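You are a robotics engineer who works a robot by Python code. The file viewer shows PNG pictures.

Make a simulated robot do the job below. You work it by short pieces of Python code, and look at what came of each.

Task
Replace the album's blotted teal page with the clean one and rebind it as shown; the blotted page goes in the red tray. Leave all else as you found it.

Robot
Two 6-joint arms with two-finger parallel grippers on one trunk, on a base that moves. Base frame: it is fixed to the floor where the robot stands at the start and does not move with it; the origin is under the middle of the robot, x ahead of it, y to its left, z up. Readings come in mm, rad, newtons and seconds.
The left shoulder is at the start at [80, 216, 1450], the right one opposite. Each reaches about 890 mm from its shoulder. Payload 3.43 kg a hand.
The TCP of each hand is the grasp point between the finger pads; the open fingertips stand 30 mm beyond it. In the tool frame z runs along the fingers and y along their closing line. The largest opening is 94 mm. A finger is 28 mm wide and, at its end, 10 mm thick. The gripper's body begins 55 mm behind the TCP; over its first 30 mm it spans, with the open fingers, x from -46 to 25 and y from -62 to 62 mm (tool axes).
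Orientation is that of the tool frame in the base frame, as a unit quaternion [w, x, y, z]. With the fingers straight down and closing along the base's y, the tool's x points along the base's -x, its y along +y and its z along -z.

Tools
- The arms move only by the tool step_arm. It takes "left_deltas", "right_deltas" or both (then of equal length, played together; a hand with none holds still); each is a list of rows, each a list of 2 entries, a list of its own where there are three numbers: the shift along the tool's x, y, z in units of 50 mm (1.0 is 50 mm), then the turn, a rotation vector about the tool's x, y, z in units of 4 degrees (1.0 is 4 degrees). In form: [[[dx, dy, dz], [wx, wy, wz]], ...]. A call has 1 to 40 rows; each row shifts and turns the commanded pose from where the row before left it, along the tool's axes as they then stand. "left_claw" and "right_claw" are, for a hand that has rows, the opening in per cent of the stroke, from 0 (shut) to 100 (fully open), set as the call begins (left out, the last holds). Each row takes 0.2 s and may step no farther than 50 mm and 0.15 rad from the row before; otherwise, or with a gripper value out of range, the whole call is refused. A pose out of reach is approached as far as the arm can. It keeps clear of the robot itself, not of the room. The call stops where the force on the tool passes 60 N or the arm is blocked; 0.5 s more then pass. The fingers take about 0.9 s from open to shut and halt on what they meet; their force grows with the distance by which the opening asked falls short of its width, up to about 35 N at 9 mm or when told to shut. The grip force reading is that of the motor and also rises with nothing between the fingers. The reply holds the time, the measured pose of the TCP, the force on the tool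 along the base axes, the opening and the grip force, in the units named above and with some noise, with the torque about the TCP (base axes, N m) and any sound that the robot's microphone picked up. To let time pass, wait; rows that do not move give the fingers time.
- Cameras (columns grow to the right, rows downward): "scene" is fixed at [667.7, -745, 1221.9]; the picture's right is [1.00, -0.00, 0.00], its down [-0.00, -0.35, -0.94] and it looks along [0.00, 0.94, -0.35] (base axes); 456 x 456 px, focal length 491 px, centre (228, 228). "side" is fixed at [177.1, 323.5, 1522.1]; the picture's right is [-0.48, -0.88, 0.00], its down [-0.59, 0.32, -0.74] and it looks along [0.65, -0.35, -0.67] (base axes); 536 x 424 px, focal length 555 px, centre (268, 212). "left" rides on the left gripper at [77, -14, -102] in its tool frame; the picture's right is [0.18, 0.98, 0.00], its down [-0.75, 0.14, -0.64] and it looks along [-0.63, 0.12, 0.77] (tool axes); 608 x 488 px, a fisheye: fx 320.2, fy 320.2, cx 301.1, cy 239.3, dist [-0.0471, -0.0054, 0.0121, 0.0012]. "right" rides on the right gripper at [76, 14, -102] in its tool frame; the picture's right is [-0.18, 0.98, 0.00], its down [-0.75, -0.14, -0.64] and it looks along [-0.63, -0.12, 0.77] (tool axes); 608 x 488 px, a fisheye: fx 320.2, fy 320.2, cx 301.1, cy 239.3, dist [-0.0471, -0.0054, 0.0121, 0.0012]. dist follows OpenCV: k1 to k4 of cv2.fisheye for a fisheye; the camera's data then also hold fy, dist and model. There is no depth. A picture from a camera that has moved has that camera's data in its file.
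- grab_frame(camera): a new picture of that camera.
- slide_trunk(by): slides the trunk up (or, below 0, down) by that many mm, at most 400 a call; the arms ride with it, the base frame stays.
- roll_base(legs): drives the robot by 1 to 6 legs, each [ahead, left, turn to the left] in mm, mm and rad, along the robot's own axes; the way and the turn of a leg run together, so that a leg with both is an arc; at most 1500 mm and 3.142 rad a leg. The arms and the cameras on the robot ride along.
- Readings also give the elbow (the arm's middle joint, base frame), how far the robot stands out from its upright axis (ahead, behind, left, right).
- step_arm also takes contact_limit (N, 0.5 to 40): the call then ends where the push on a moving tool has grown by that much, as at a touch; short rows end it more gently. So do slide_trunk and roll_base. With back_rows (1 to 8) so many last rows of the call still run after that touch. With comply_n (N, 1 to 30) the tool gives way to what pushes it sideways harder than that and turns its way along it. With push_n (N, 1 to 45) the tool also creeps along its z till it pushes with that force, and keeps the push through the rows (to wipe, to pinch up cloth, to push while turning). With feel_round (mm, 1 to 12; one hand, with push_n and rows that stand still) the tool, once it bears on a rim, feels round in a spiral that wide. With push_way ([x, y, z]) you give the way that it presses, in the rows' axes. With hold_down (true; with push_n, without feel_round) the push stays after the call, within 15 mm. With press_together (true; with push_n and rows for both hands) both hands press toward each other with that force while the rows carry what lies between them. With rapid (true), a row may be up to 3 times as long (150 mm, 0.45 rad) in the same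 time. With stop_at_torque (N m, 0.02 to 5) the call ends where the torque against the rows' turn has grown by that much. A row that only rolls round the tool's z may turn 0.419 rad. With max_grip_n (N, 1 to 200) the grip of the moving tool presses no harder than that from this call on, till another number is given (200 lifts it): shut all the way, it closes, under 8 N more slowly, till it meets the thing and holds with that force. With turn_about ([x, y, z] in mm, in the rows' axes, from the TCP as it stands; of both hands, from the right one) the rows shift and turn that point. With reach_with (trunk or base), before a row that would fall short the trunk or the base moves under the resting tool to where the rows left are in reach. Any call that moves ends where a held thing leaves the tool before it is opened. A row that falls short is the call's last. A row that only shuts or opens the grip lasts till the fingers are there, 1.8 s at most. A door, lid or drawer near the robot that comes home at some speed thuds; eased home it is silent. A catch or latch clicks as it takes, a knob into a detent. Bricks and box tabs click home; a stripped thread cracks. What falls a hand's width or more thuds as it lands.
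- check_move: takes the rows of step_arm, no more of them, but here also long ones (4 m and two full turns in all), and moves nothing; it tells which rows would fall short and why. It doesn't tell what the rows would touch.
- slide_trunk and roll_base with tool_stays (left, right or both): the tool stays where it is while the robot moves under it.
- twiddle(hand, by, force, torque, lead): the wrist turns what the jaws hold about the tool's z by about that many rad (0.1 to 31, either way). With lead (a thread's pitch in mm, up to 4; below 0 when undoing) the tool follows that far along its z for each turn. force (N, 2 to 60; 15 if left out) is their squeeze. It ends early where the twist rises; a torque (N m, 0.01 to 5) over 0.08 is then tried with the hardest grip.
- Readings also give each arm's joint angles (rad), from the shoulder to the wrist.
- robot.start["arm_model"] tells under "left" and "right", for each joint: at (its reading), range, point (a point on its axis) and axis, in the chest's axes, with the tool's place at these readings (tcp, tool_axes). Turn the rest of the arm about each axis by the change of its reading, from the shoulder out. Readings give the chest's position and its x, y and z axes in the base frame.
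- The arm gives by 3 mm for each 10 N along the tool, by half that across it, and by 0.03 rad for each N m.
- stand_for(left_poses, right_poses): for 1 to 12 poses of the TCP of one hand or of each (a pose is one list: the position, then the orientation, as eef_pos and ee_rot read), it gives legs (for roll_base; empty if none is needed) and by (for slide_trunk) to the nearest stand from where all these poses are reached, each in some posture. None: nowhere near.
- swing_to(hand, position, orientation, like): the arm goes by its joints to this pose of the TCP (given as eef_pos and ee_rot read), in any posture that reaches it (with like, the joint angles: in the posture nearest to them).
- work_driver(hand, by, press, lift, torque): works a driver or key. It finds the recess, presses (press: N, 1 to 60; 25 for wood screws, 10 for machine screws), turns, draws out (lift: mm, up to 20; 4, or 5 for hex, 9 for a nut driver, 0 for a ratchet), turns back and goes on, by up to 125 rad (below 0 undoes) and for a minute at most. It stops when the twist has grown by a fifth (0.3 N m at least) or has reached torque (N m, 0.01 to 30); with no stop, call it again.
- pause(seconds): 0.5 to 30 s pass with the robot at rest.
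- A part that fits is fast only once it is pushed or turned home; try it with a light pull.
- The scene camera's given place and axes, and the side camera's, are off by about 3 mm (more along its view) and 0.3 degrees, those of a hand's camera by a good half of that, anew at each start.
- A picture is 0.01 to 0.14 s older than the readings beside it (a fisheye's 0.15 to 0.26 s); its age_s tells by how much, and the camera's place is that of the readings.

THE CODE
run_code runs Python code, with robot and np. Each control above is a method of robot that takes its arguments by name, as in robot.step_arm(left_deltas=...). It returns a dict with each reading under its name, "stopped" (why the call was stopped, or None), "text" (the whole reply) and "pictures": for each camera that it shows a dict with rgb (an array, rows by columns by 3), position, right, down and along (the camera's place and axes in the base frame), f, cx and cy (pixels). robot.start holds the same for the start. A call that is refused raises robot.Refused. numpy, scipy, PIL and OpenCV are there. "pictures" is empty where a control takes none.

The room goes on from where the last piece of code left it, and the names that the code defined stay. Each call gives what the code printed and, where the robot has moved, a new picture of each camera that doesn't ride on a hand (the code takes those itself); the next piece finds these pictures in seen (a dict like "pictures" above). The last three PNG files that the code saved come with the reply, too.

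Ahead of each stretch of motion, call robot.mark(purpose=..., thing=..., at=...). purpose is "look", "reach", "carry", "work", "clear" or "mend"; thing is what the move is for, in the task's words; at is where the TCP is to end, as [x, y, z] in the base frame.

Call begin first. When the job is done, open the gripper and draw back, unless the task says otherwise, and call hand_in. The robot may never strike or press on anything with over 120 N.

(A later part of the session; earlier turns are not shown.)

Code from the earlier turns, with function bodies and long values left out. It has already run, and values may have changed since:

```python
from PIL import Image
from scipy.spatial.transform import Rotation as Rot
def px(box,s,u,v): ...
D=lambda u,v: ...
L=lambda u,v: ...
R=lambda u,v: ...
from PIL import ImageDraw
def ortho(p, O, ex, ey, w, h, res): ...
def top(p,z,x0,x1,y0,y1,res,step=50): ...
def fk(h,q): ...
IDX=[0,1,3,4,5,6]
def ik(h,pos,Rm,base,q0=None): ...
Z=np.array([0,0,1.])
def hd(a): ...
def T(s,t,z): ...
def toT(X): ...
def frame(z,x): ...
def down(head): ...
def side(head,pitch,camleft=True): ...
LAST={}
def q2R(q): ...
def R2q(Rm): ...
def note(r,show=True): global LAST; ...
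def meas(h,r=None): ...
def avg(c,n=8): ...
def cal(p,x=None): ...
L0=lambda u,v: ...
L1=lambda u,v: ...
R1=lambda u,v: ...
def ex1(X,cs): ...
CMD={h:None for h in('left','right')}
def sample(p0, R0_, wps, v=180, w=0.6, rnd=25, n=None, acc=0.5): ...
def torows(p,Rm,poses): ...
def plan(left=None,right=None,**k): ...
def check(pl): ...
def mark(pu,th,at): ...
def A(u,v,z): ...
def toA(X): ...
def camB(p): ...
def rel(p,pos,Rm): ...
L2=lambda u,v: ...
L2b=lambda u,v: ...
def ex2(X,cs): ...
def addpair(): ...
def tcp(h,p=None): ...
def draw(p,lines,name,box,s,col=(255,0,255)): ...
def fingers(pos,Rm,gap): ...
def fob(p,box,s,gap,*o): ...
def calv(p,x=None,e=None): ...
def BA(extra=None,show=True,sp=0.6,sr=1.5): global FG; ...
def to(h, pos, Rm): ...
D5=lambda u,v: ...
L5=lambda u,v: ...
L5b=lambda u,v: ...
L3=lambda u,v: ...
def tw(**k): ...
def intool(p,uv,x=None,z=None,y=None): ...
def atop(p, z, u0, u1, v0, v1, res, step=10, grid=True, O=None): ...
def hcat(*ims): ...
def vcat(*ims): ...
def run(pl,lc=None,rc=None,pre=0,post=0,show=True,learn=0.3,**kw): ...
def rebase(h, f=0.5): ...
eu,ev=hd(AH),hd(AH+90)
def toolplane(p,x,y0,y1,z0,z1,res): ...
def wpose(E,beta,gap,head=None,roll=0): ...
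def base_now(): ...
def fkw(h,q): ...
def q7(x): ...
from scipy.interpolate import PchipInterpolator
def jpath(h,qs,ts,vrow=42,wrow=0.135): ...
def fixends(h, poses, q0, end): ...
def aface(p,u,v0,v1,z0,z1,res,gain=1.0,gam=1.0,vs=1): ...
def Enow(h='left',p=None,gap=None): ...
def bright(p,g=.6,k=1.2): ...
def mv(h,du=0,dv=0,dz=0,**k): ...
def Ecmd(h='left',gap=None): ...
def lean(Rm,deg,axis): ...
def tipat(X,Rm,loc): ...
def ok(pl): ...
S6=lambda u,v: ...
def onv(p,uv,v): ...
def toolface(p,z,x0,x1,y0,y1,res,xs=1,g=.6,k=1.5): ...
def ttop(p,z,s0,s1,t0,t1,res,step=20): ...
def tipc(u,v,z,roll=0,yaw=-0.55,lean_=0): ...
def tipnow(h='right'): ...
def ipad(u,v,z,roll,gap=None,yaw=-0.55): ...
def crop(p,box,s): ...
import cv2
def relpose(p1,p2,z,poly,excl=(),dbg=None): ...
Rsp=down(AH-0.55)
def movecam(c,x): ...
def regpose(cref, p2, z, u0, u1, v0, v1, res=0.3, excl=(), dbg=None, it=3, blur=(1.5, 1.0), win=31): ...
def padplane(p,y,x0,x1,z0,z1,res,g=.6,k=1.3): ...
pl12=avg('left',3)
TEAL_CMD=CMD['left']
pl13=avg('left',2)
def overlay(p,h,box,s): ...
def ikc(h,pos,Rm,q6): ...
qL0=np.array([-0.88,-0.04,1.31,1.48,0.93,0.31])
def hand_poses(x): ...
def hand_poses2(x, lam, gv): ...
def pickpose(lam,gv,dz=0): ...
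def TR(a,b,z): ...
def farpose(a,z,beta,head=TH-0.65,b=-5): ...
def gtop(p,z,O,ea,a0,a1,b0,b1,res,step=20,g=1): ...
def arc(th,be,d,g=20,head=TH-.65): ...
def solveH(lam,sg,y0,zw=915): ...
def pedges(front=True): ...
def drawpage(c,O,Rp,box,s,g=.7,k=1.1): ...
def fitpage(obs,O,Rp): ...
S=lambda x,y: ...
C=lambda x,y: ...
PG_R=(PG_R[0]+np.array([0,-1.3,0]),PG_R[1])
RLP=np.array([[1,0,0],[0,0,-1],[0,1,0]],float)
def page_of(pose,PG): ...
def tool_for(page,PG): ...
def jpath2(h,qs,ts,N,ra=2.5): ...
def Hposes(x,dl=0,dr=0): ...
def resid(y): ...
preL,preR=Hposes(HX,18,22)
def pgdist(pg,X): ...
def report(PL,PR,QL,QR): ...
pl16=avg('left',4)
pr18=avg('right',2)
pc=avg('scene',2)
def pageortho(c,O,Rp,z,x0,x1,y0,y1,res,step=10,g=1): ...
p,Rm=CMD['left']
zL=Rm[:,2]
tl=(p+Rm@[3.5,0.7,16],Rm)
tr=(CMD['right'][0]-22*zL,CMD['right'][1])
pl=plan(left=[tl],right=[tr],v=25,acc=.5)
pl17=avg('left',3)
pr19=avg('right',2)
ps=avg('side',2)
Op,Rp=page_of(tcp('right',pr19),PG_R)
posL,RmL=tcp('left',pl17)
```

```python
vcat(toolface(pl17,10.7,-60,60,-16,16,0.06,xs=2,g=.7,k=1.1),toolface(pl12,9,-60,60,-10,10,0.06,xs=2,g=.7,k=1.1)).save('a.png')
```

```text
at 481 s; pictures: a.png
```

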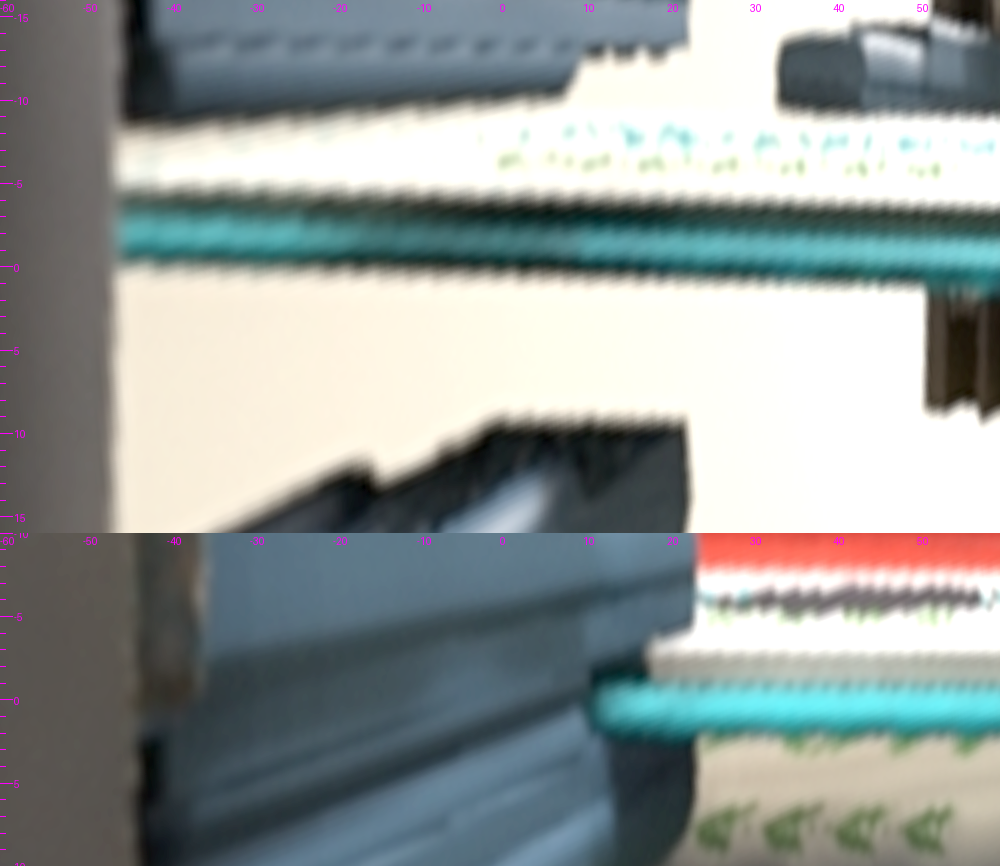

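```python
p,Rm=CMD['left']; R2_=Rm@Rot.from_euler('z',0.6,degrees=True).as_matrix()
tl=(p+Rm@[-.8,-2.0,2.6],R2_)
pl={'left':[(p+Rm@[-.5,-1.3,1.7],R2_),tl]}
r=run(ok(pl),lc=0,post=4,max_grip_n=32)
print(r['right_ft_force'],r['right_wrist_torque'],r['right_finger_gap'])
pl18=avg('left',2); ps=avg('side',1)
vcat(toolface(pl18,9,-60,60,-10,10,0.06,xs=2,g=.7,k=1.1),toolface(pl12,9,-60,60,-10,10,0.06,xs=2,g=.7,k=1.1)).save('a.png')
pageortho(cal(ps),Op,Rp,1.5,-10,220,-12,56,0.2).save('b.png')
```

```text
t 482.7 wall 2 stopped: None
  left [ 659.7  154.2 1094.5] A [ 134.7   36.4 1094.5] err [0.7 0.3 1.9] [-0.  1. -2.] F [0.09, -0.12, -0.17] T [-0.07, -0.08, 0.04] gap 3.3 gf 35.4 q [-0.03  0.26  0.    1.01 -0.34  1.33  2.12]
[0.2, 0.4, -0.3] [0.07, 0.1, 0.0] 4.3
at 483 s; pictures: scene, side, a.png, b.png
```

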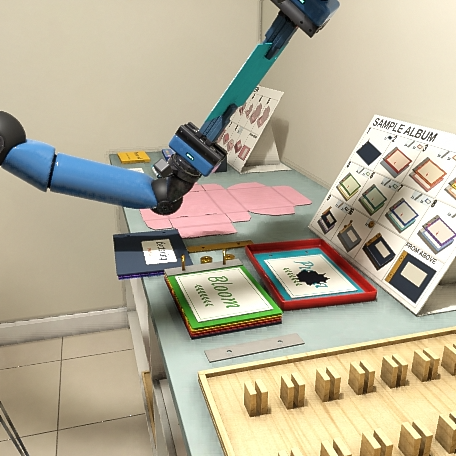

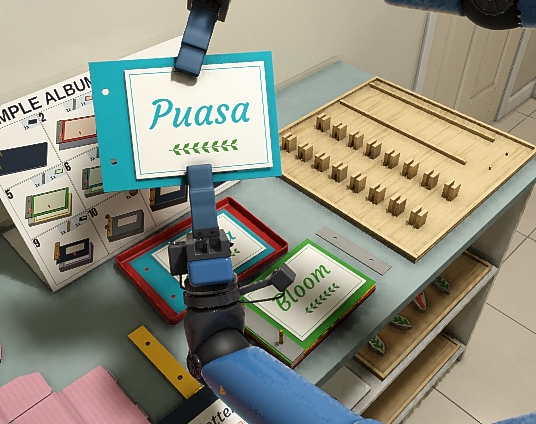

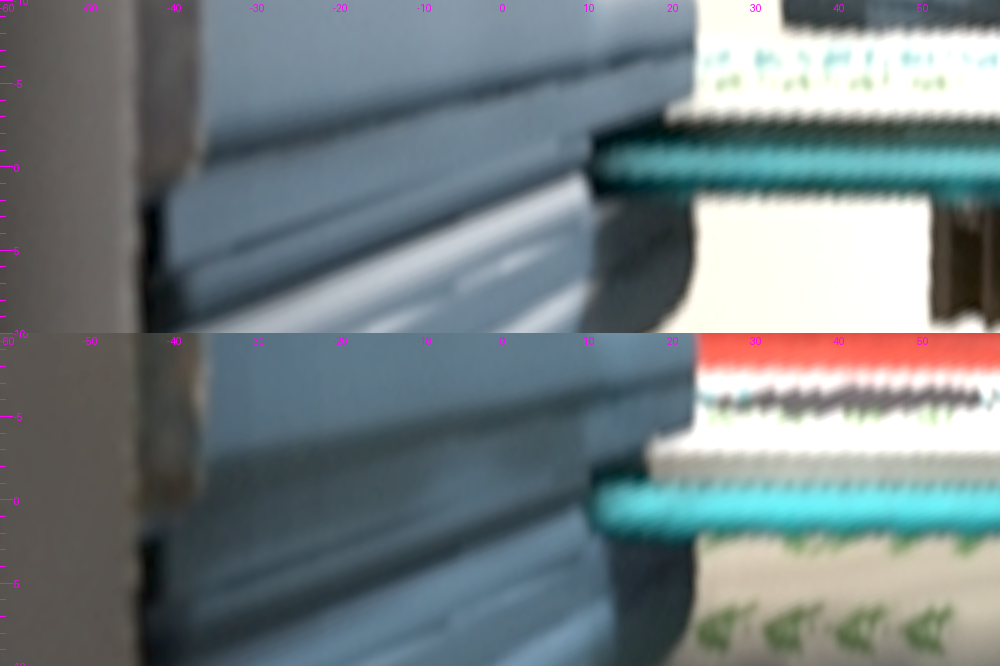

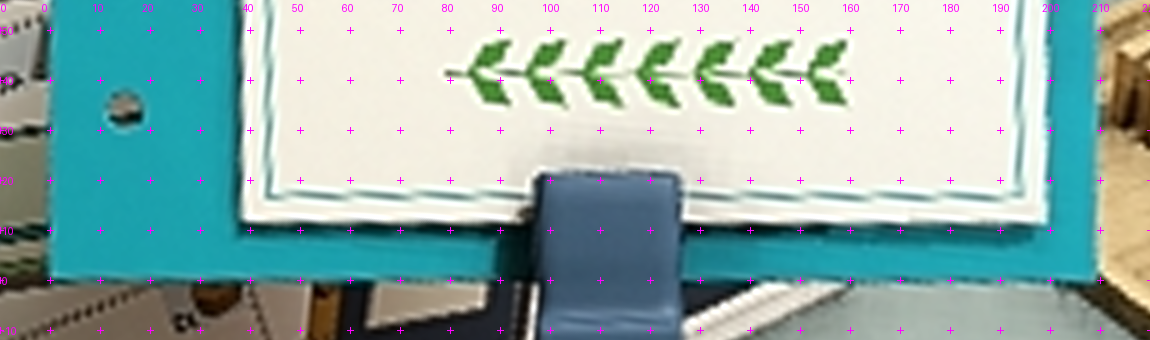

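```python
GAP=3.4
PG_L=(np.array([-111,2.1,8.]),RLP)
p,Rm=CMD['left']; zL=Rm[:,2]
L1=(p-16*zL,Rm); R1=(CMD['right'][0]+24*zL,CMD['right'][1])
VIEW=(A(88,-12,938),Rsp)
LA=(TEAL_CMD[0]+36*Z-33*ev,TEAL_CMD[1])
qLa=ikc('left',*L1,np.array(LAST['left_joint angles'])[IDX]); qRa=ikc('right',*R1,np.array(LAST['right_joint angles'])[IDX])
qLb=ikc('left',*LA,qL0); qRb=ikc('right',*VIEW,[-0.56,0.6,1.2,0,-1.8,.5]); print(qLa,qRa,qLb,qRb)
def jpath3(h,qs,ts,S):
    f=PchipInterpolator(ts,np.array(qs)); Q=[f(t) for t in S]; return [fkw(h,q7(q))[:2] for q in Q],Q
def prof(N,n0,n1,ra=3):
    k=np.arange(N)+.5; vel=np.clip(np.minimum(k-n0,n1-k)/ra,0,1); return np.cumsum(vel)/vel.sum()
N=27
qLm=(qLa+qLb)/2+np.array([-.08,-.03,.12,0,-.1,0])
qL2=ikc('left',LA[0]+25*Z-8*eu,lean(LA[1],-4,ev),qLb)
PL,QL=jpath3('left',[qLa,qLm,qL2,qLb],[0,.48,.9,1],prof(N,0,23)); PL=fixends('left',PL,qLa,LA) if False else PL
qRm=(qRa+qRb)/2+np.array([0.1,0.0,.1,0,0.0,0])
PR,QR=jpath3('right',[qRa,qRm,qRb],[0,.5,1],prof(N,5,27))
def fix2(h,poses,q0,start,end):
    c=CMD[h]; CMD[h]=start; o=fixends(h,poses,q0,end); CMD[h]=c; return o
PL=fix2('left',PL,qLa,L1,LA); PR=fix2('right',PR,qRa,R1,VIEW)
def rpts(b,g=15): return [b[0]+b[1]@[x,y,z] for x in(-14,14) for y in(-g-10,-g,g,g+10) for z in(30,0,-30)]+[b[0]+b[1]@[x,y,-55] for x in(-25,25) for y in(-48,48)]+[b[0]+b[1]@[90,14,-90]]
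for a,b,ql in zip(PL,PR,QL):
    pg=page_of(a,PG_L); cor=np.array([toT(pg[0]+pg[1]@[x,y,0]) for x in(0,210) for y in(0,146)])
    print('Ltip',toT(a[0]+a[1]@[0,0,30]).round(0),'Lwr',toT(fkw('left',q7(ql))[2][5]).round(0),'rail',toT(a[0]+a[1]@[0,48,-55]).round(0),'pg zmin',cor[:,2].min().round(0),'smax',cor[:,0].max().round(0),'Rtip',toT(b[0]+b[1]@[0,0,30]).round(0),'d',round(min(pgdist(pg,x) for x in rpts(b))))
```

```text
[-0.02  0.26  0.95 -0.34  1.39  2.11] [-0.21  1.36  0.4   0.81 -1.84 -0.45] [-0.94  0.04  1.18  1.47  0.99  0.34] [-0.56  0.63  1.1   0.   -1.73  0.51]
Ltip [ 172.  107. 1105.] Lwr [ 57. 185. 914.] rail [ 163.  114. 1008.] pg zmin 1085.0 smax 296.0 Rtip [ 246.   62. 1220.] d 19
Ltip [ 172.  101. 1108.] Lwr [ 55. 172. 915.] rail [ 163.  106. 1011.] pg zmin 1088.0 smax 294.0 Rtip [ 246.   62. 1220.] d 16
Ltip [ 172.   92. 1111.] Lwr [ 50. 152. 918.] rail [ 162.   94. 1014.] pg zmin 1088.0 smax 292.0 Rtip [ 246.   62. 1220.] d 13
Ltip [ 171.   81. 1114.] Lwr [ 44. 129. 920.] rail [ 160.   79. 1017.] pg zmin 1086.0 smax 290.0 Rtip [ 246.   62. 1220.] d 12
Ltip [ 170.   71. 1114.] Lwr [ 36. 107. 923.] rail [ 156.   65. 1018.] pg zmin 1083.0 smax 287.0 Rtip [ 246.   62. 1220.] d 9
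Ltip [ 169.   61. 1112.] Lwr [ 27.  86. 925.] rail [ 152.   51. 1017.] pg zmin 1077.0 smax 285.0 Rtip [ 247.   61. 1217.] d 6
Ltip [ 167.   50. 1109.] Lwr [ 17.  66. 926.] rail [ 146.   38. 1014.] pg zmin 1070.0 smax 282.0 Rtip [ 249.   58. 1210.] d 5
Ltip [ 164.   40. 1103.] Lwr [  5.  47. 927.] rail [ 140.   26. 1009.] pg zmin 1061.0 smax 279.0 Rtip [ 252.   54. 1197.] d 7
Ltip [ 161.   30. 1094.] Lwr [ -7.  29. 928.] rail [ 132.   13. 1002.] pg zmin 1050.0 smax 276.0 Rtip [ 255.   50. 1182.] d 8
Ltip [ 157.   20. 1084.] Lwr [-21.  13. 928.] rail [123.   2. 994.] pg zmin 1038.0 smax 272.0 Rtip [ 256.   47. 1166.] d 6
Ltip [ 152.   11. 1071.] Lwr [-35.  -2. 926.] rail [113.  -9. 984.] pg zmin 1026.0 smax 267.0 Rtip [ 257.   45. 1151.] d 2
Ltip [ 145.    0. 1056.] Lwr [-51. -16. 925.] rail [101. -20. 971.] pg zmin 1011.0 smax 260.0 Rtip [ 256.   42. 1135.] d 4
Ltip [ 137.  -11. 1036.] Lwr [-69. -31. 922.] rail [ 86. -31. 955.] pg zmin 995.0 smax 251.0 Rtip [ 254.   40. 1119.] d 14
Ltip [ 126.  -24. 1013.] Lwr [-89. -45. 920.] rail [ 68. -42. 937.] pg zmin 978.0 smax 242.0 Rtip [ 251.   39. 1102.] d 32
Ltip [114. -36. 989.] Lwr [-110.  -57.  917.] rail [ 48. -52. 918.] pg zmin 960.0 smax 237.0 Rtip [ 248.   36. 1086.] d 53
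Ltip [101. -48. 964.] Lwr [-129.  -66.  915.] rail [ 28. -61. 900.] pg zmin 944.0 smax 229.0 Rtip [ 243.   34. 1068.] d 74
Ltip [ 88. -59. 941.] Lwr [-145.  -74.  912.] rail [ 10. -68. 884.] pg zmin 930.0 smax 218.0 Rtip [ 236.   33. 1051.] d 90
Ltip [ 77. -67. 922.] Lwr [-158.  -78.  911.] rail [ -6. -72. 870.] pg zmin 917.0 smax 207.0 Rtip [ 228.   33. 1033.] d 101
Ltip [ 71. -72. 908.] Lwr [-164.  -80.  910.] rail [-15. -76. 862.] pg zmin 904.0 smax 199.0 Rtip [ 219.   36. 1016.] d 103
Ltip [ 70. -72. 899.] Lwr [-165.  -80.  908.] rail [-17. -77. 855.] pg zmin 890.0 smax 198.0 Rtip [ 208.   39. 1000.] d 100
Ltip [ 73. -70. 885.] Lwr [-161.  -78.  902.] rail [-16. -74. 844.] pg zmin 872.0 smax 201.0 Rtip [195.  43. 983.] d 101
Ltip [ 76. -67. 876.] Lwr [-158.  -76.  898.] rail [-13. -71. 837.] pg zmin 862.0 smax 204.0 Rtip [181.  48. 966.] d 93
Ltip [ 77. -66. 874.] Lwr [-157.  -75.  896.] rail [-12. -70. 835.] pg zmin 859.0 smax 205.0 Rtip [166.  53. 950.] d 79
Ltip [ 77. -66. 874.] Lwr [-157.  -75.  896.] rail [-12. -70. 835.] pg zmin 859.0 smax 205.0 Rtip [149.  58. 933.] d 62
Ltip [ 77. -66. 874.] Lwr [-157.  -75.  896.] rail [-12. -71. 835.] pg zmin 859.0 smax 205.0 Rtip [134.  61. 919.] d 47
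Ltip [ 77. -66. 874.] Lwr [-157.  -75.  896.] rail [-12. -71. 835.] pg zmin 859.0 smax 205.0 Rtip [125.  62. 911.] d 38
Ltip [ 77. -66. 874.] Lwr [-157.  -75.  896.] rail [-12. -71. 835.] pg zmin 859.0 smax 205.0 Rtip [122.  63. 908.] d 35
at 483 s; pictures: none, as the robot has not moved
```

```python
def slerp(Ra,Rb,f): return Ra@Rot.from_rotvec(f*Rot.from_matrix(Ra.T@Rb).as_rotvec()).as_matrix()
def atwrist(W,Rm): return (W+Rm[:,2]*207,Rm)
w1=atwrist(T(-15,150,914),slerp(L1[1],LA[1],.17)); w2=atwrist(T(-115,20,916),slerp(L1[1],LA[1],.6))
q1_=ikc('left',*w1,qLa); q2_=ikc('left',*w2,(qLa+qLb)/2); print(q1_,q2_)
N=27
PL,QL=jpath3('left',[qLa,q1_,q2_,qL2,qLb],[0,.22,.58,.9,1],prof(N,0,22)); PL=fix2('left',PL,qLa,L1,LA)
PR,QR=jpath3('right',[qRa,qRm,qRb],[0,.5,1],prof(N,6,27)); PR=fix2('right',PR,qRa,R1,VIEW)
for a,b,ql in zip(PL,PR,QL):
    pg=page_of(a,PG_L); cor=np.array([toT(pg[0]+pg[1]@[x,y,0]) for x in(0,210) for y in(0,146)])
    print('Ltip',toT(a[0]+a[1]@[0,0,30]).round(0),'Lwr',toT(fkw('left',q7(ql))[2][5]).round(0),'rail',toT(a[0]+a[1]@[0,48,-55]).round(0),'pg zmin',cor[:,2].min().round(0),'Rtip',toT(b[0]+b[1]@[0,0,30]).round(0),'d',round(min(pgdist(pg,x) for x in rpts(b))))
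def mid(a,b,f): return (a[0]+(b[0]-a[0])*f,slerp(a[1],b[1],f))
pre=[0,0,0,.25,.65,1]
pl={'left':[mid(CMD['left'],L1,f) for f in pre]+PL,'right':[mid(CMD['right'],R1,f) for f in pre]+PR}
check(pl)
```

```text
[-0.14  0.04  1.25 -0.26  1.09  1.97] [-0.63 -0.09  1.39  0.67  0.73  0.97]
Ltip [ 171.  108. 1103.] Lwr [ 54. 188. 913.] rail [ 161.  116. 1006.] pg zmin 1083.0 Rtip [ 246.   62. 1220.] d 21
Ltip [ 166.  105. 1100.] Lwr [ 45. 185. 913.] rail [ 154.  113. 1003.] pg zmin 1081.0 Rtip [ 246.   62. 1220.] d 22
Ltip [ 158.   99. 1095.] Lwr [ 30. 178. 914.] rail [143. 108. 999.] pg zmin 1076.0 Rtip [ 246.   62. 1220.] d 26
Ltip [ 149.   90. 1091.] Lwr [ 12. 168. 915.] rail [130.  99. 996.] pg zmin 1071.0 Rtip [ 246.   62. 1220.] d 32
Ltip [ 142.   80. 1086.] Lwr [ -4. 157. 916.] rail [119.  90. 992.] pg zmin 1066.0 Rtip [ 246.   62. 1220.] d 37
Ltip [ 138.   69. 1080.] Lwr [-16. 144. 917.] rail [111.  79. 986.] pg zmin 1059.0 Rtip [ 246.   62. 1220.] d 42
Ltip [ 135.   58. 1072.] Lwr [-29. 128. 916.] rail [104.  68. 980.] pg zmin 1050.0 Rtip [ 247.   61. 1217.] d 49
Ltip [ 132.   47. 1062.] Lwr [-44. 108. 916.] rail [ 96.  56. 972.] pg zmin 1039.0 Rtip [ 249.   58. 1209.] d 56
Ltip [ 129.   35. 1048.] Lwr [-60.  87. 916.] rail [ 86.  42. 961.] pg zmin 1026.0 Rtip [ 252.   54. 1196.] d 63
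Ltip [ 125.   20. 1032.] Lwr [-76.  66. 916.] rail [ 74.  26. 949.] pg zmin 1010.0 Rtip [ 255.   50. 1179.] d 73
Ltip [ 119.    3. 1014.] Lwr [-92.  46. 916.] rail [ 61.  10. 935.] pg zmin 994.0 Rtip [ 257.   47. 1163.] d 86
Ltip [111. -14. 997.] Lwr [-106.   28.  916.] rail [ 48.  -6. 923.] pg zmin 979.0 Rtip [ 257.   44. 1147.] d 96
Ltip [104. -28. 984.] Lwr [-118.   12.  916.] rail [ 37. -20. 914.] pg zmin 968.0 Rtip [ 256.   42. 1130.] d 101
Ltip [ 97. -42. 974.] Lwr [-129.   -7.  916.] rail [ 27. -35. 907.] pg zmin 959.0 Rtip [ 253.   40. 1113.] d 102
Ltip [ 90. -53. 962.] Lwr [-140.  -29.  916.] rail [ 16. -49. 899.] pg zmin 948.0 Rtip [ 250.   38. 1095.] d 105
Ltip [ 83. -62. 946.] Lwr [-151.  -49.  916.] rail [  4. -61. 888.] pg zmin 936.0 Rtip [ 245.   35. 1077.] d 111
Ltip [ 76. -68. 929.] Lwr [-160.  -66.  914.] rail [ -7. -70. 876.] pg zmin 922.0 Rtip [ 240.   33. 1059.] d 119
Ltip [ 70. -72. 912.] Lwr [-165.  -78.  912.] rail [-15. -75. 865.] pg zmin 908.0 Rtip [ 232.   33. 1041.] d 123
Ltip [ 70. -72. 898.] Lwr [-164.  -81.  908.] rail [-17. -76. 854.] pg zmin 890.0 Rtip [ 222.   34. 1022.] d 123
Ltip [ 73. -70. 885.] Lwr [-161.  -79.  902.] rail [-16. -74. 844.] pg zmin 872.0 Rtip [ 211.   38. 1005.] d 122
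Ltip [ 76. -67. 876.] Lwr [-158.  -76.  898.] rail [-13. -71. 837.] pg zmin 862.0 Rtip [198.  42. 987.] d 114
Ltip [ 77. -66. 874.] Lwr [-157.  -75.  896.] rail [-12. -70. 835.] pg zmin 858.0 Rtip [184.  47. 969.] d 99
Ltip [ 77. -66. 874.] Lwr [-157.  -75.  896.] rail [-12. -70. 835.] pg zmin 859.0 Rtip [168.  52. 952.] d 81
Ltip [ 77. -66. 874.] Lwr [-157.  -75.  896.] rail [-12. -70. 835.] pg zmin 859.0 Rtip [150.  57. 934.] d 63
Ltip [ 77. -66. 874.] Lwr [-157.  -75.  896.] rail [-12. -71. 835.] pg zmin 859.0 Rtip [135.  61. 920.] d 48
Ltip [ 77. -66. 874.] Lwr [-157.  -75.  896.] rail [-12. -71. 835.] pg zmin 859.0 Rtip [126.  62. 911.] d 38
Ltip [ 77. -66. 874.] Lwr [-157.  -75.  896.] rail [-12. -71. 835.] pg zmin 859.0 Rtip [122.  63. 908.] d 35
every row is in reach
at 483 s; pictures: scene, side
```

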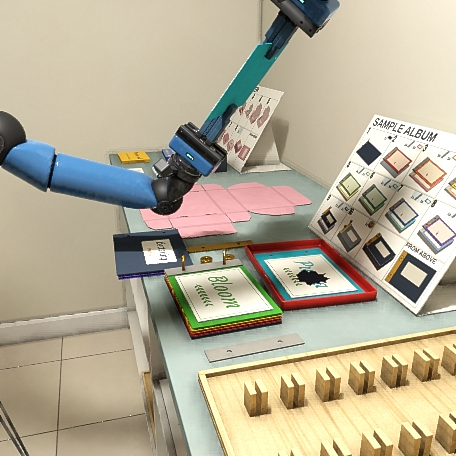

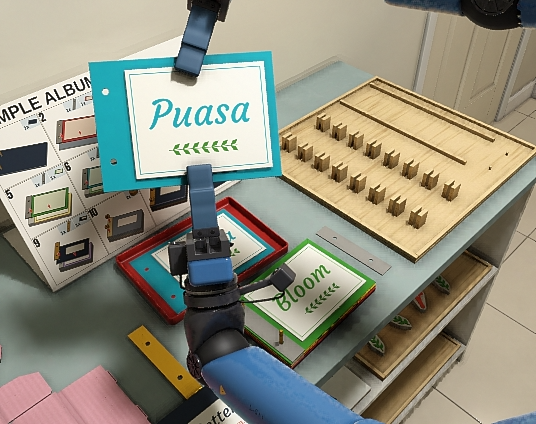

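```python
mark('clear','clean teal page (right hand lets go)',R1[0])
r=run(ok({h:pl[h][:6] for h in pl}),rc=38)
ps=avg('side',2); pl19=avg('left',2)
Op,Rp=page_of(tcp('left',pl19),PG_L)
pageortho(cal(ps),Op,Rp,1.5,-10,220,-12,156,0.2).save('a.png')
vcat(toolface(pl19,8,-60,60,-10,10,0.06,xs=2,g=.7,k=1.1),toolface(pl13,9,-60,60,-10,10,0.06,xs=2,g=.7,k=1.1)).save('b.png')
```

```text
t 484.8 wall 4 stopped: None
  left [ 650.4  157.9 1081.2] A [ 127.1   42.9 1081.2] err [0.3 0.8 1.5] [-2.  4. -1.] F [0.5, -0.7, -0.3] T [0.04, 0.05, -0.02] gap 3.3 gf 35.0 q [-0.01  0.26  0.    0.97 -0.35  1.37  2.12]
  right [ 761.6  109.6 1244.5] A [ 216.8  -38.7 1244.5] err [-1.8  0.7  3.4] [5. 0. 5.] F [0.5, -0.7, 0.2] T [-0.01, -0.02, -0.02] gap 37.9 gf 0.0 q [-0.21  1.35  0.    0.43  0.82 -1.85 -0.43]
at 485 s; pictures: scene, side, a.png, b.png
```

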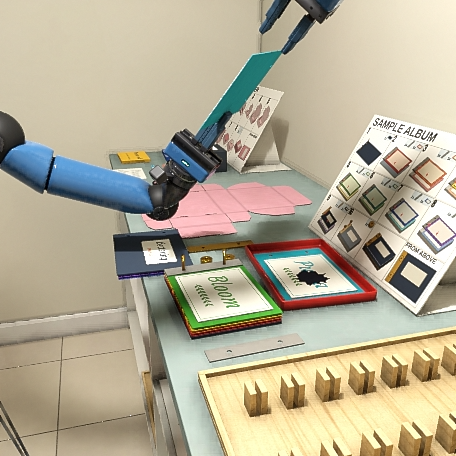

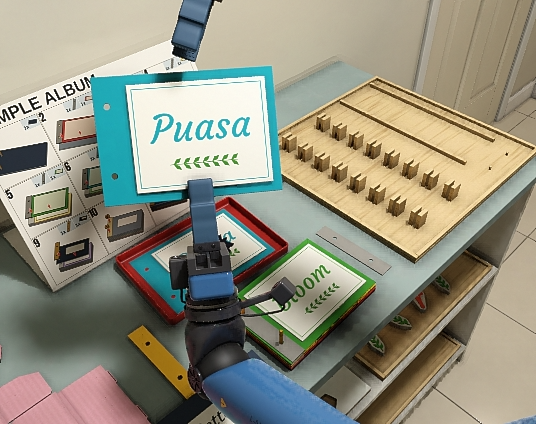

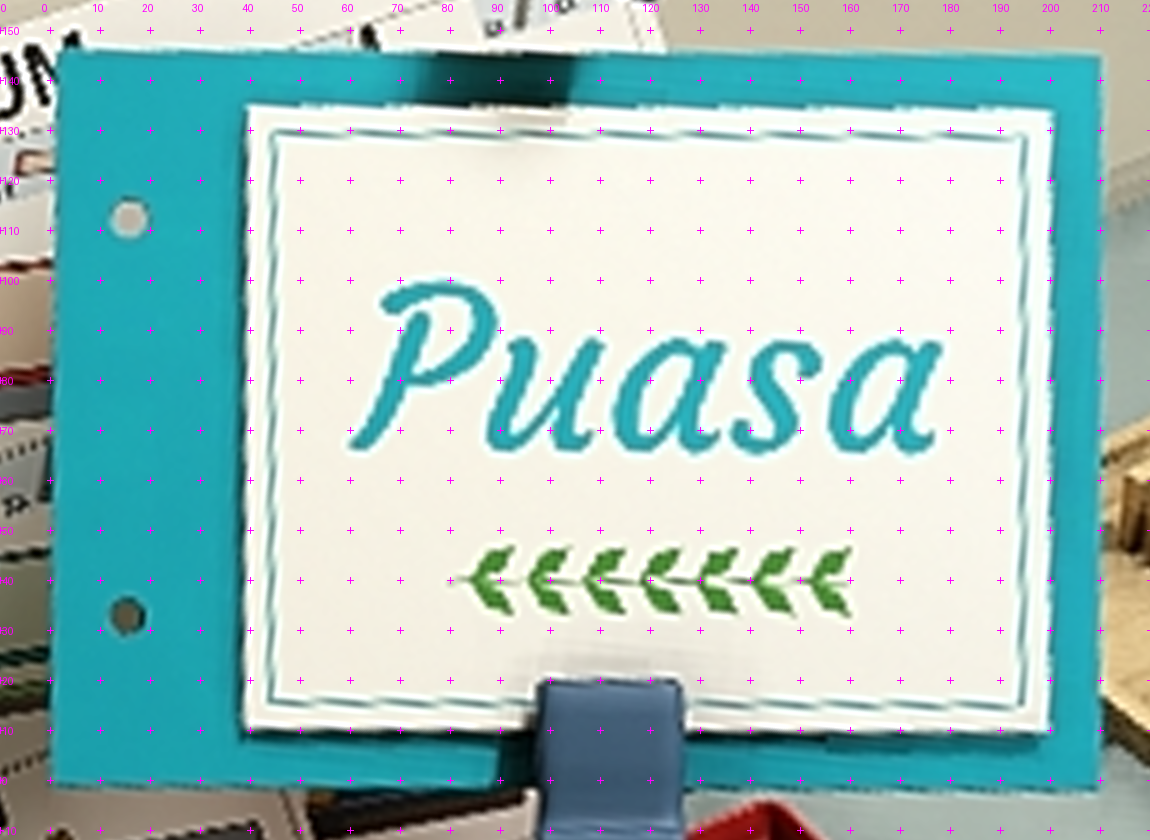

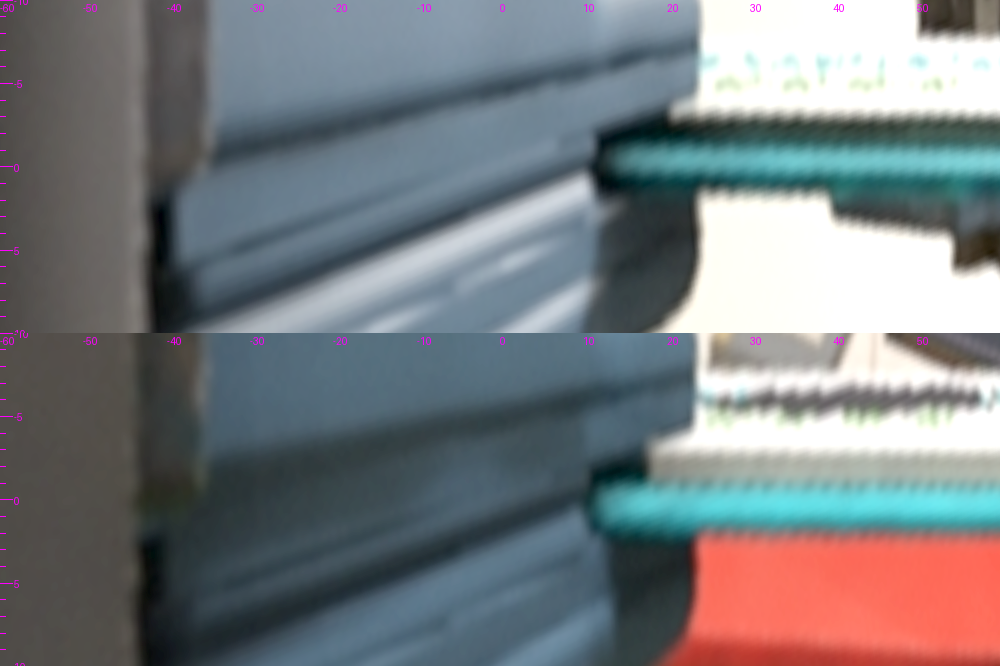

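```python
PG_L=(np.array([-110.6,1.7,9.]),RLP@Rot.from_euler('z',-.35,degrees=True).as_matrix())
mark('carry','clean teal page, to the posts',LA[0])
r=run(ok({h:pl[h][6:] for h in pl}),post=2)
pr20=avg('right',5); pl20=avg('left',2); ps=avg('side',2)
Image.fromarray(bright(pr20,.7,1.1)).resize((1216,976),Image.LANCZOS).save('r.png')
Op,Rp=page_of(tcp('left',pl20),PG_L)
for hy in(33.3,113.3): print(toA(Op+Rp@[14.5,hy,.75]))
hcat(atop(cal(pr20),851.3,20,140,-70,10,0.12),pageortho(cal(pr20),Op,Rp,1.5,-30,50,10,130,0.12)).save('a.png')
```

```text
t 490.7 wall 10 stopped: None
  left [593.9 -53.4 879.2] A [   5.4 -138.8  879.2] err [ 0.1 -0.6  1.8] [ 0.  3. -5.] F [0.2, 0.42, 0.28] T [0.05, 0.05, 0.01] gap 3.3 gf 34.9 q [-0.94  0.04  0.    1.2   1.48  0.99  0.33]
  right [630.9  94.4 937. ] A [ 88.2 -10.9 937. ] err [-0.2  1.1 -1. ] [-0. -0.  0.] F [-0.1, 0.36, -0.44] T [0.02, 0.01, -0.01] gap 37.9 gf 0.1 q [-0.56  0.63  0.    1.1  -0.   -1.73  0.51]
[ 49.  -44.3 873.8]
[128.6 -45.6 865.3]
at 491 s; pictures: scene, side, r.png, a.png
```

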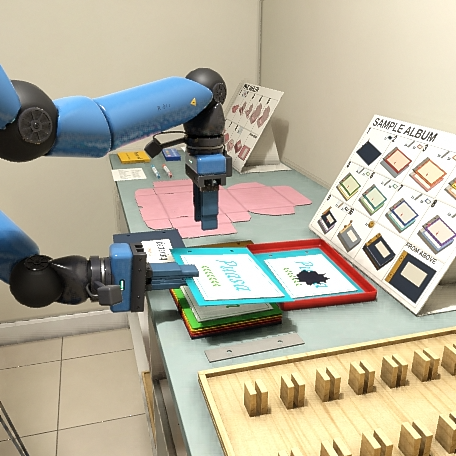

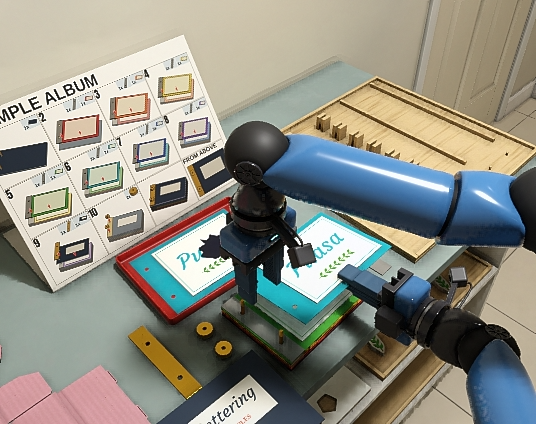

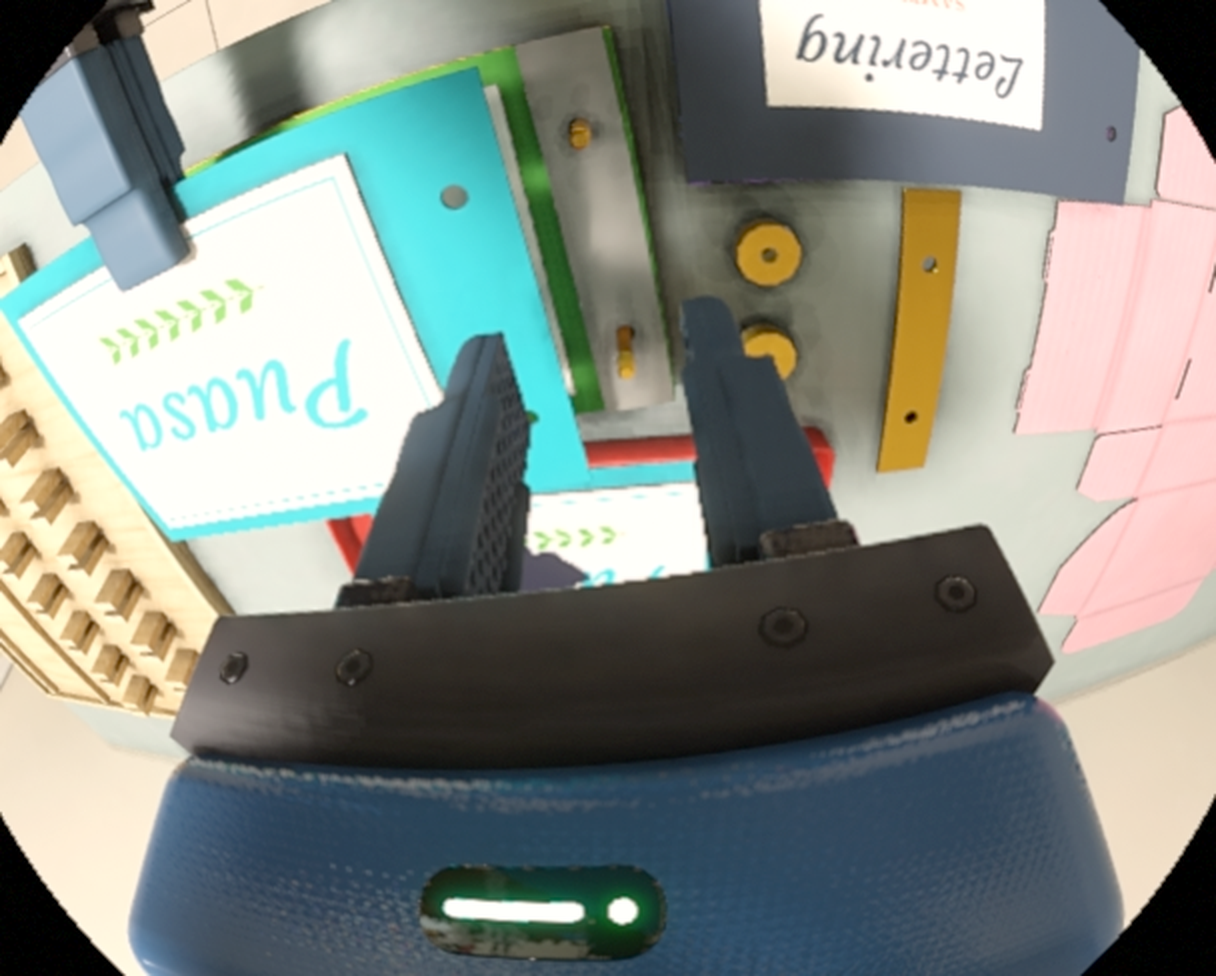

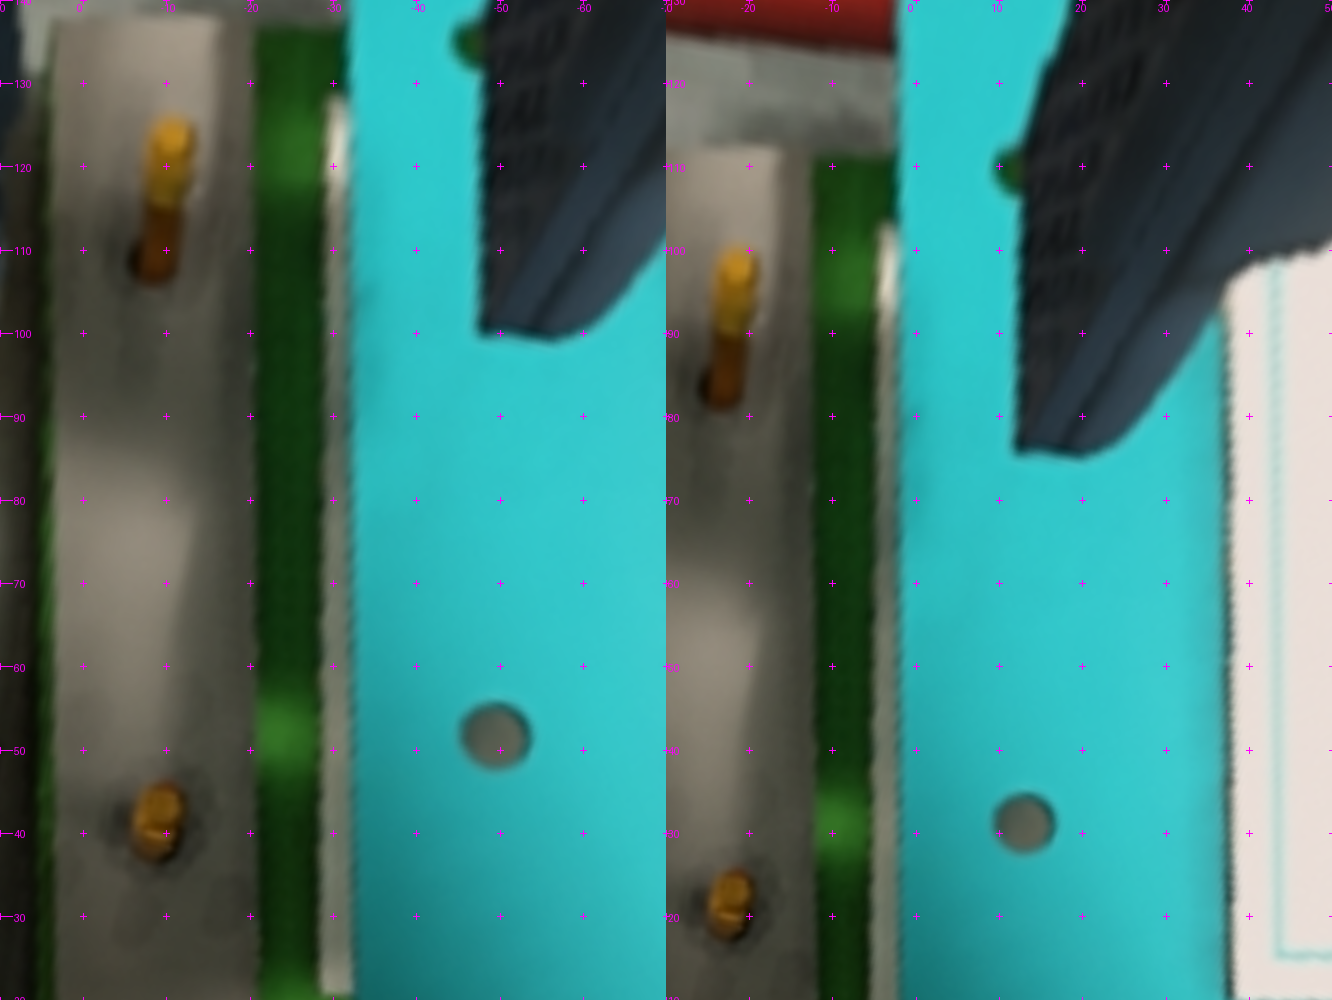

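```python
CV=cal(pr20)   # the right camera stays here; keep this one pose for all its pictures
def withpose(p,c): 
    q=dict(c); q['rgb']=p['rgb']; return q
def zoomat(c,u,v,z,r=8,res=0.035,g=.7):
    im=atop(c,z,u-r,u+r,v-r,v+r,res,step=2); a=np.array(im).astype(float); return Image.fromarray((np.clip((a/255)**g*1.1,0,1)*255).astype(np.uint8))
hcat(zoomat(CV,42,-10,851.3),zoomat(CV,122,-10,851.3),zoomat(CV,46,-42,872)).save('a.png')
print(toA(CV['position']))
```

```text
[  15.2    3.7 1036.7]
at 491 s; pictures: a.png
```

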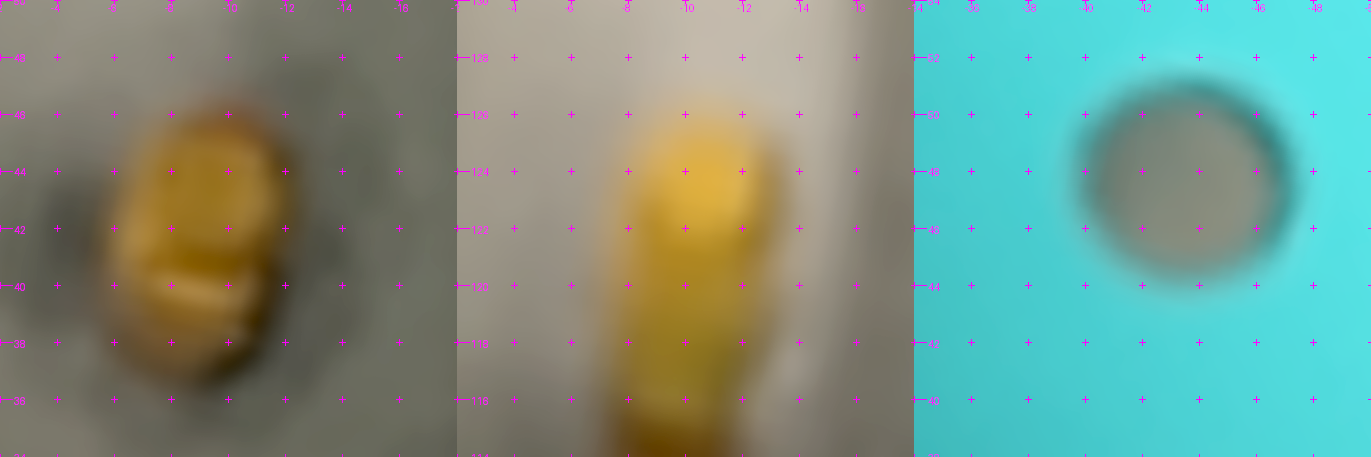

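```python
POSTS=np.array([[43.4,-9.5],[123.6,-10.7]])
pl=plan(left=[mv('left',-3.9,34.1,-6)],v=40,acc=.5)
r=run(ok(pl),post=2)
pr21=avg('right',5); c=withpose(pr21,CV); pl21=avg('left',1)
Op,Rp=page_of(tcp('left',pl21),PG_L); H=[toA(Op+Rp@[14.5,hy,1.5]) for hy in(33.3,113.3)]; print(H)
hcat(zoomat(c,43.4,-9.5,H[0][2]-2),zoomat(c,123.6,-10.7,H[1][2]-2)).save('a.png')
pageortho(c,Op-2*Z,Rp,1.5,-10,220,-10,160,0.2).save('b.png')
pc=avg('scene',3); ps=avg('side',3)
hcat(crop(bright(pc,.8,1),(150,235,260,305),7),crop(bright(ps,.8,1),(215,270,325,360),6)).save('l.png')
```

```text
t 492.6 wall 2 stopped: None
  left [580.2 -20.4 874.1] A [   3.1 -103.1  874.1] err [1.1 1.4 2.7] [ 3.  4. -2.] F [-0.08, 0.11, -0.34] T [-0.02, 0.06, -0.02] gap 3.3 gf 34.9 q [-0.89 -0.04  0.    1.27  1.45  0.94  0.34]
[array([ 46.2,  -8.1, 869.5]), array([125.7,  -9.3, 861.1])]
at 493 s; pictures: scene, side, a.png, b.png, l.png
```

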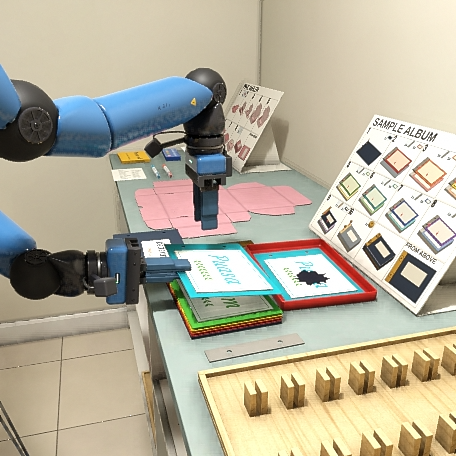

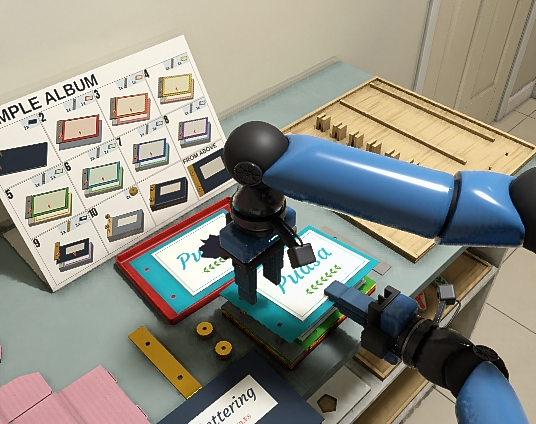

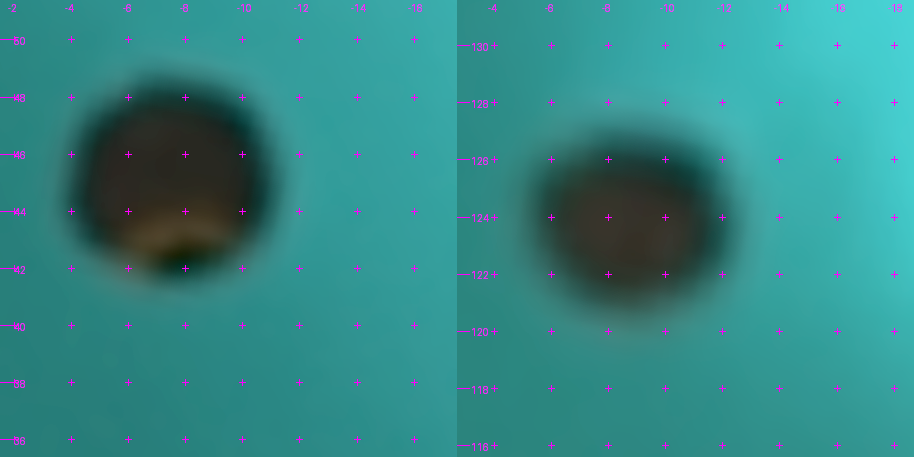

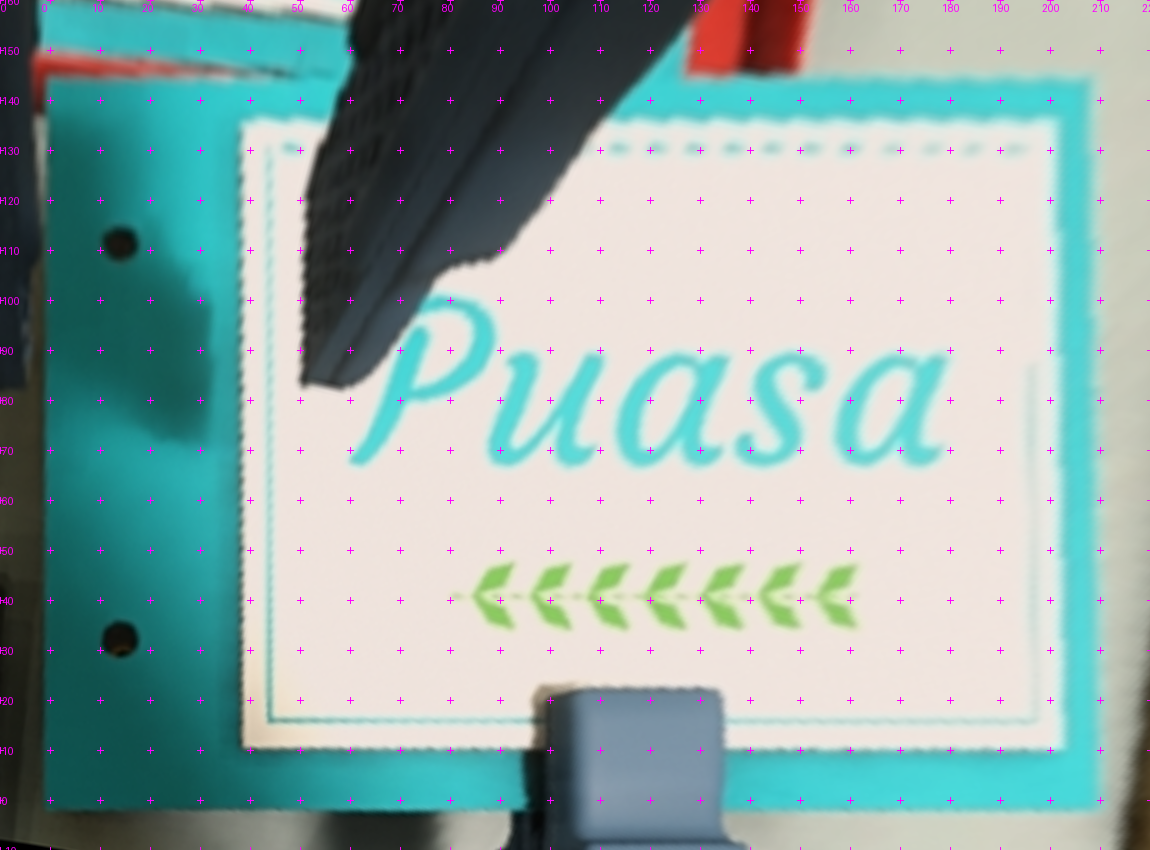

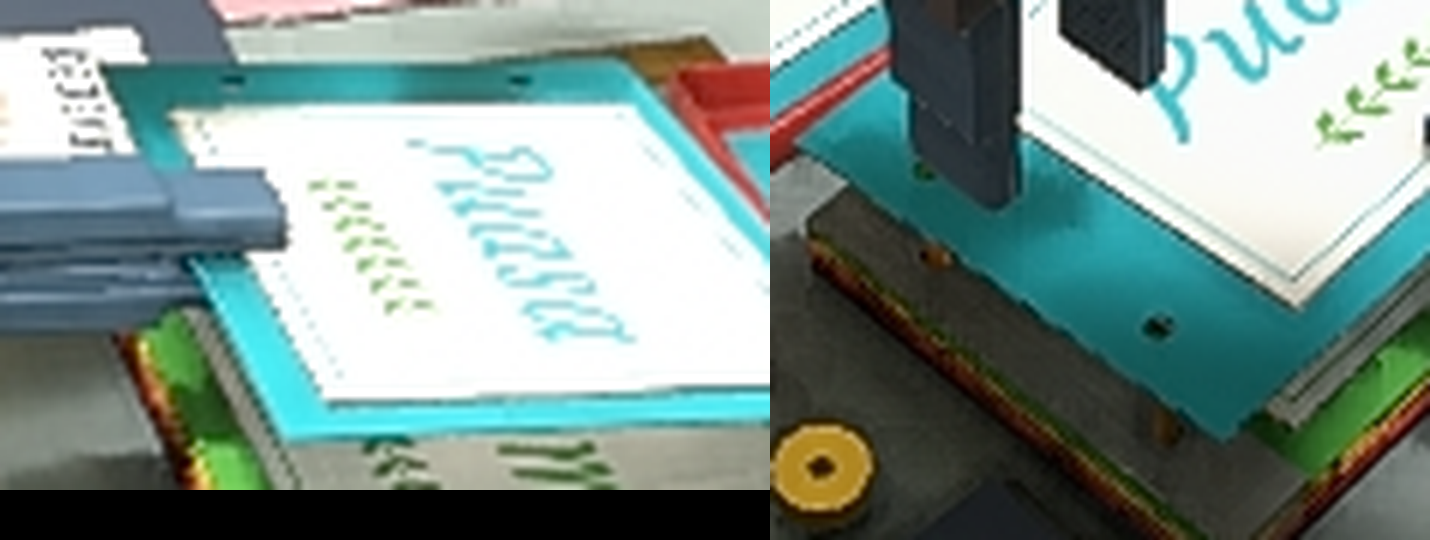

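```python
def holefit(c,u,v,z,r=6.5,res=0.05):
    a=ortho(c,A(u+r,v+r,z),-ev,-eu,2*r,2*r,res).astype(float); t=a[...,2]-a[...,0]*.6   # teal strength
    ring=np.median(np.r_[t[0],t[-1],t[:,0],t[:,-1]]); lo=np.percentile(t,8); m=cv2.GaussianBlur(t,(0,0),2)<(ring+lo)/2+.08*(ring-lo)
    n,lab,st,cen=cv2.connectedComponentsWithStats(m.astype(np.uint8)); k=1+np.argmax(st[1:,4]); x,y=cen[k]
    return np.round([u+r-y*res,v+r-x*res,2*np.sqrt(st[k,4]/np.pi)*res],2)
print(holefit(c,45,-7.6,866),holefit(c,124.5,-9,857.6))
pl={'left':[mv('left',-.6,-.7,-.7),mv('left',-1.3,-1.5,-1.5),mv('left',-1.6,-1.9,-2)]}
r=run(ok(pl),post=3)
pr22=avg('right',5); c=withpose(pr22,CV)
print(holefit(c,43.5,-9,864),holefit(c,123.5,-10,855.6))
hcat(zoomat(c,43.4,-9.5,864),zoomat(c,123.6,-10.7,855.6)).save('a.png')
```

```text
[45.22 -7.5   7.39] [124.56  -8.69   6.91]
t 493.9 wall 1 stopped: None
  left [578.3 -24.2 871.4] A [   0.1 -106.1  871.4] err [ 0.1 -0.1  2. ] [-0.  5. -3.] F [-0.22, 0.2, -0.09] T [-0.02, 0.06, -0.04] gap 3.3 gf 35.1 q [-0.9  -0.04  0.    1.26  1.45  0.95  0.35]
[ 42.72 -10.24   7.24] [122.39 -11.41   6.88]
at 494 s; pictures: scene, side, a.png
```

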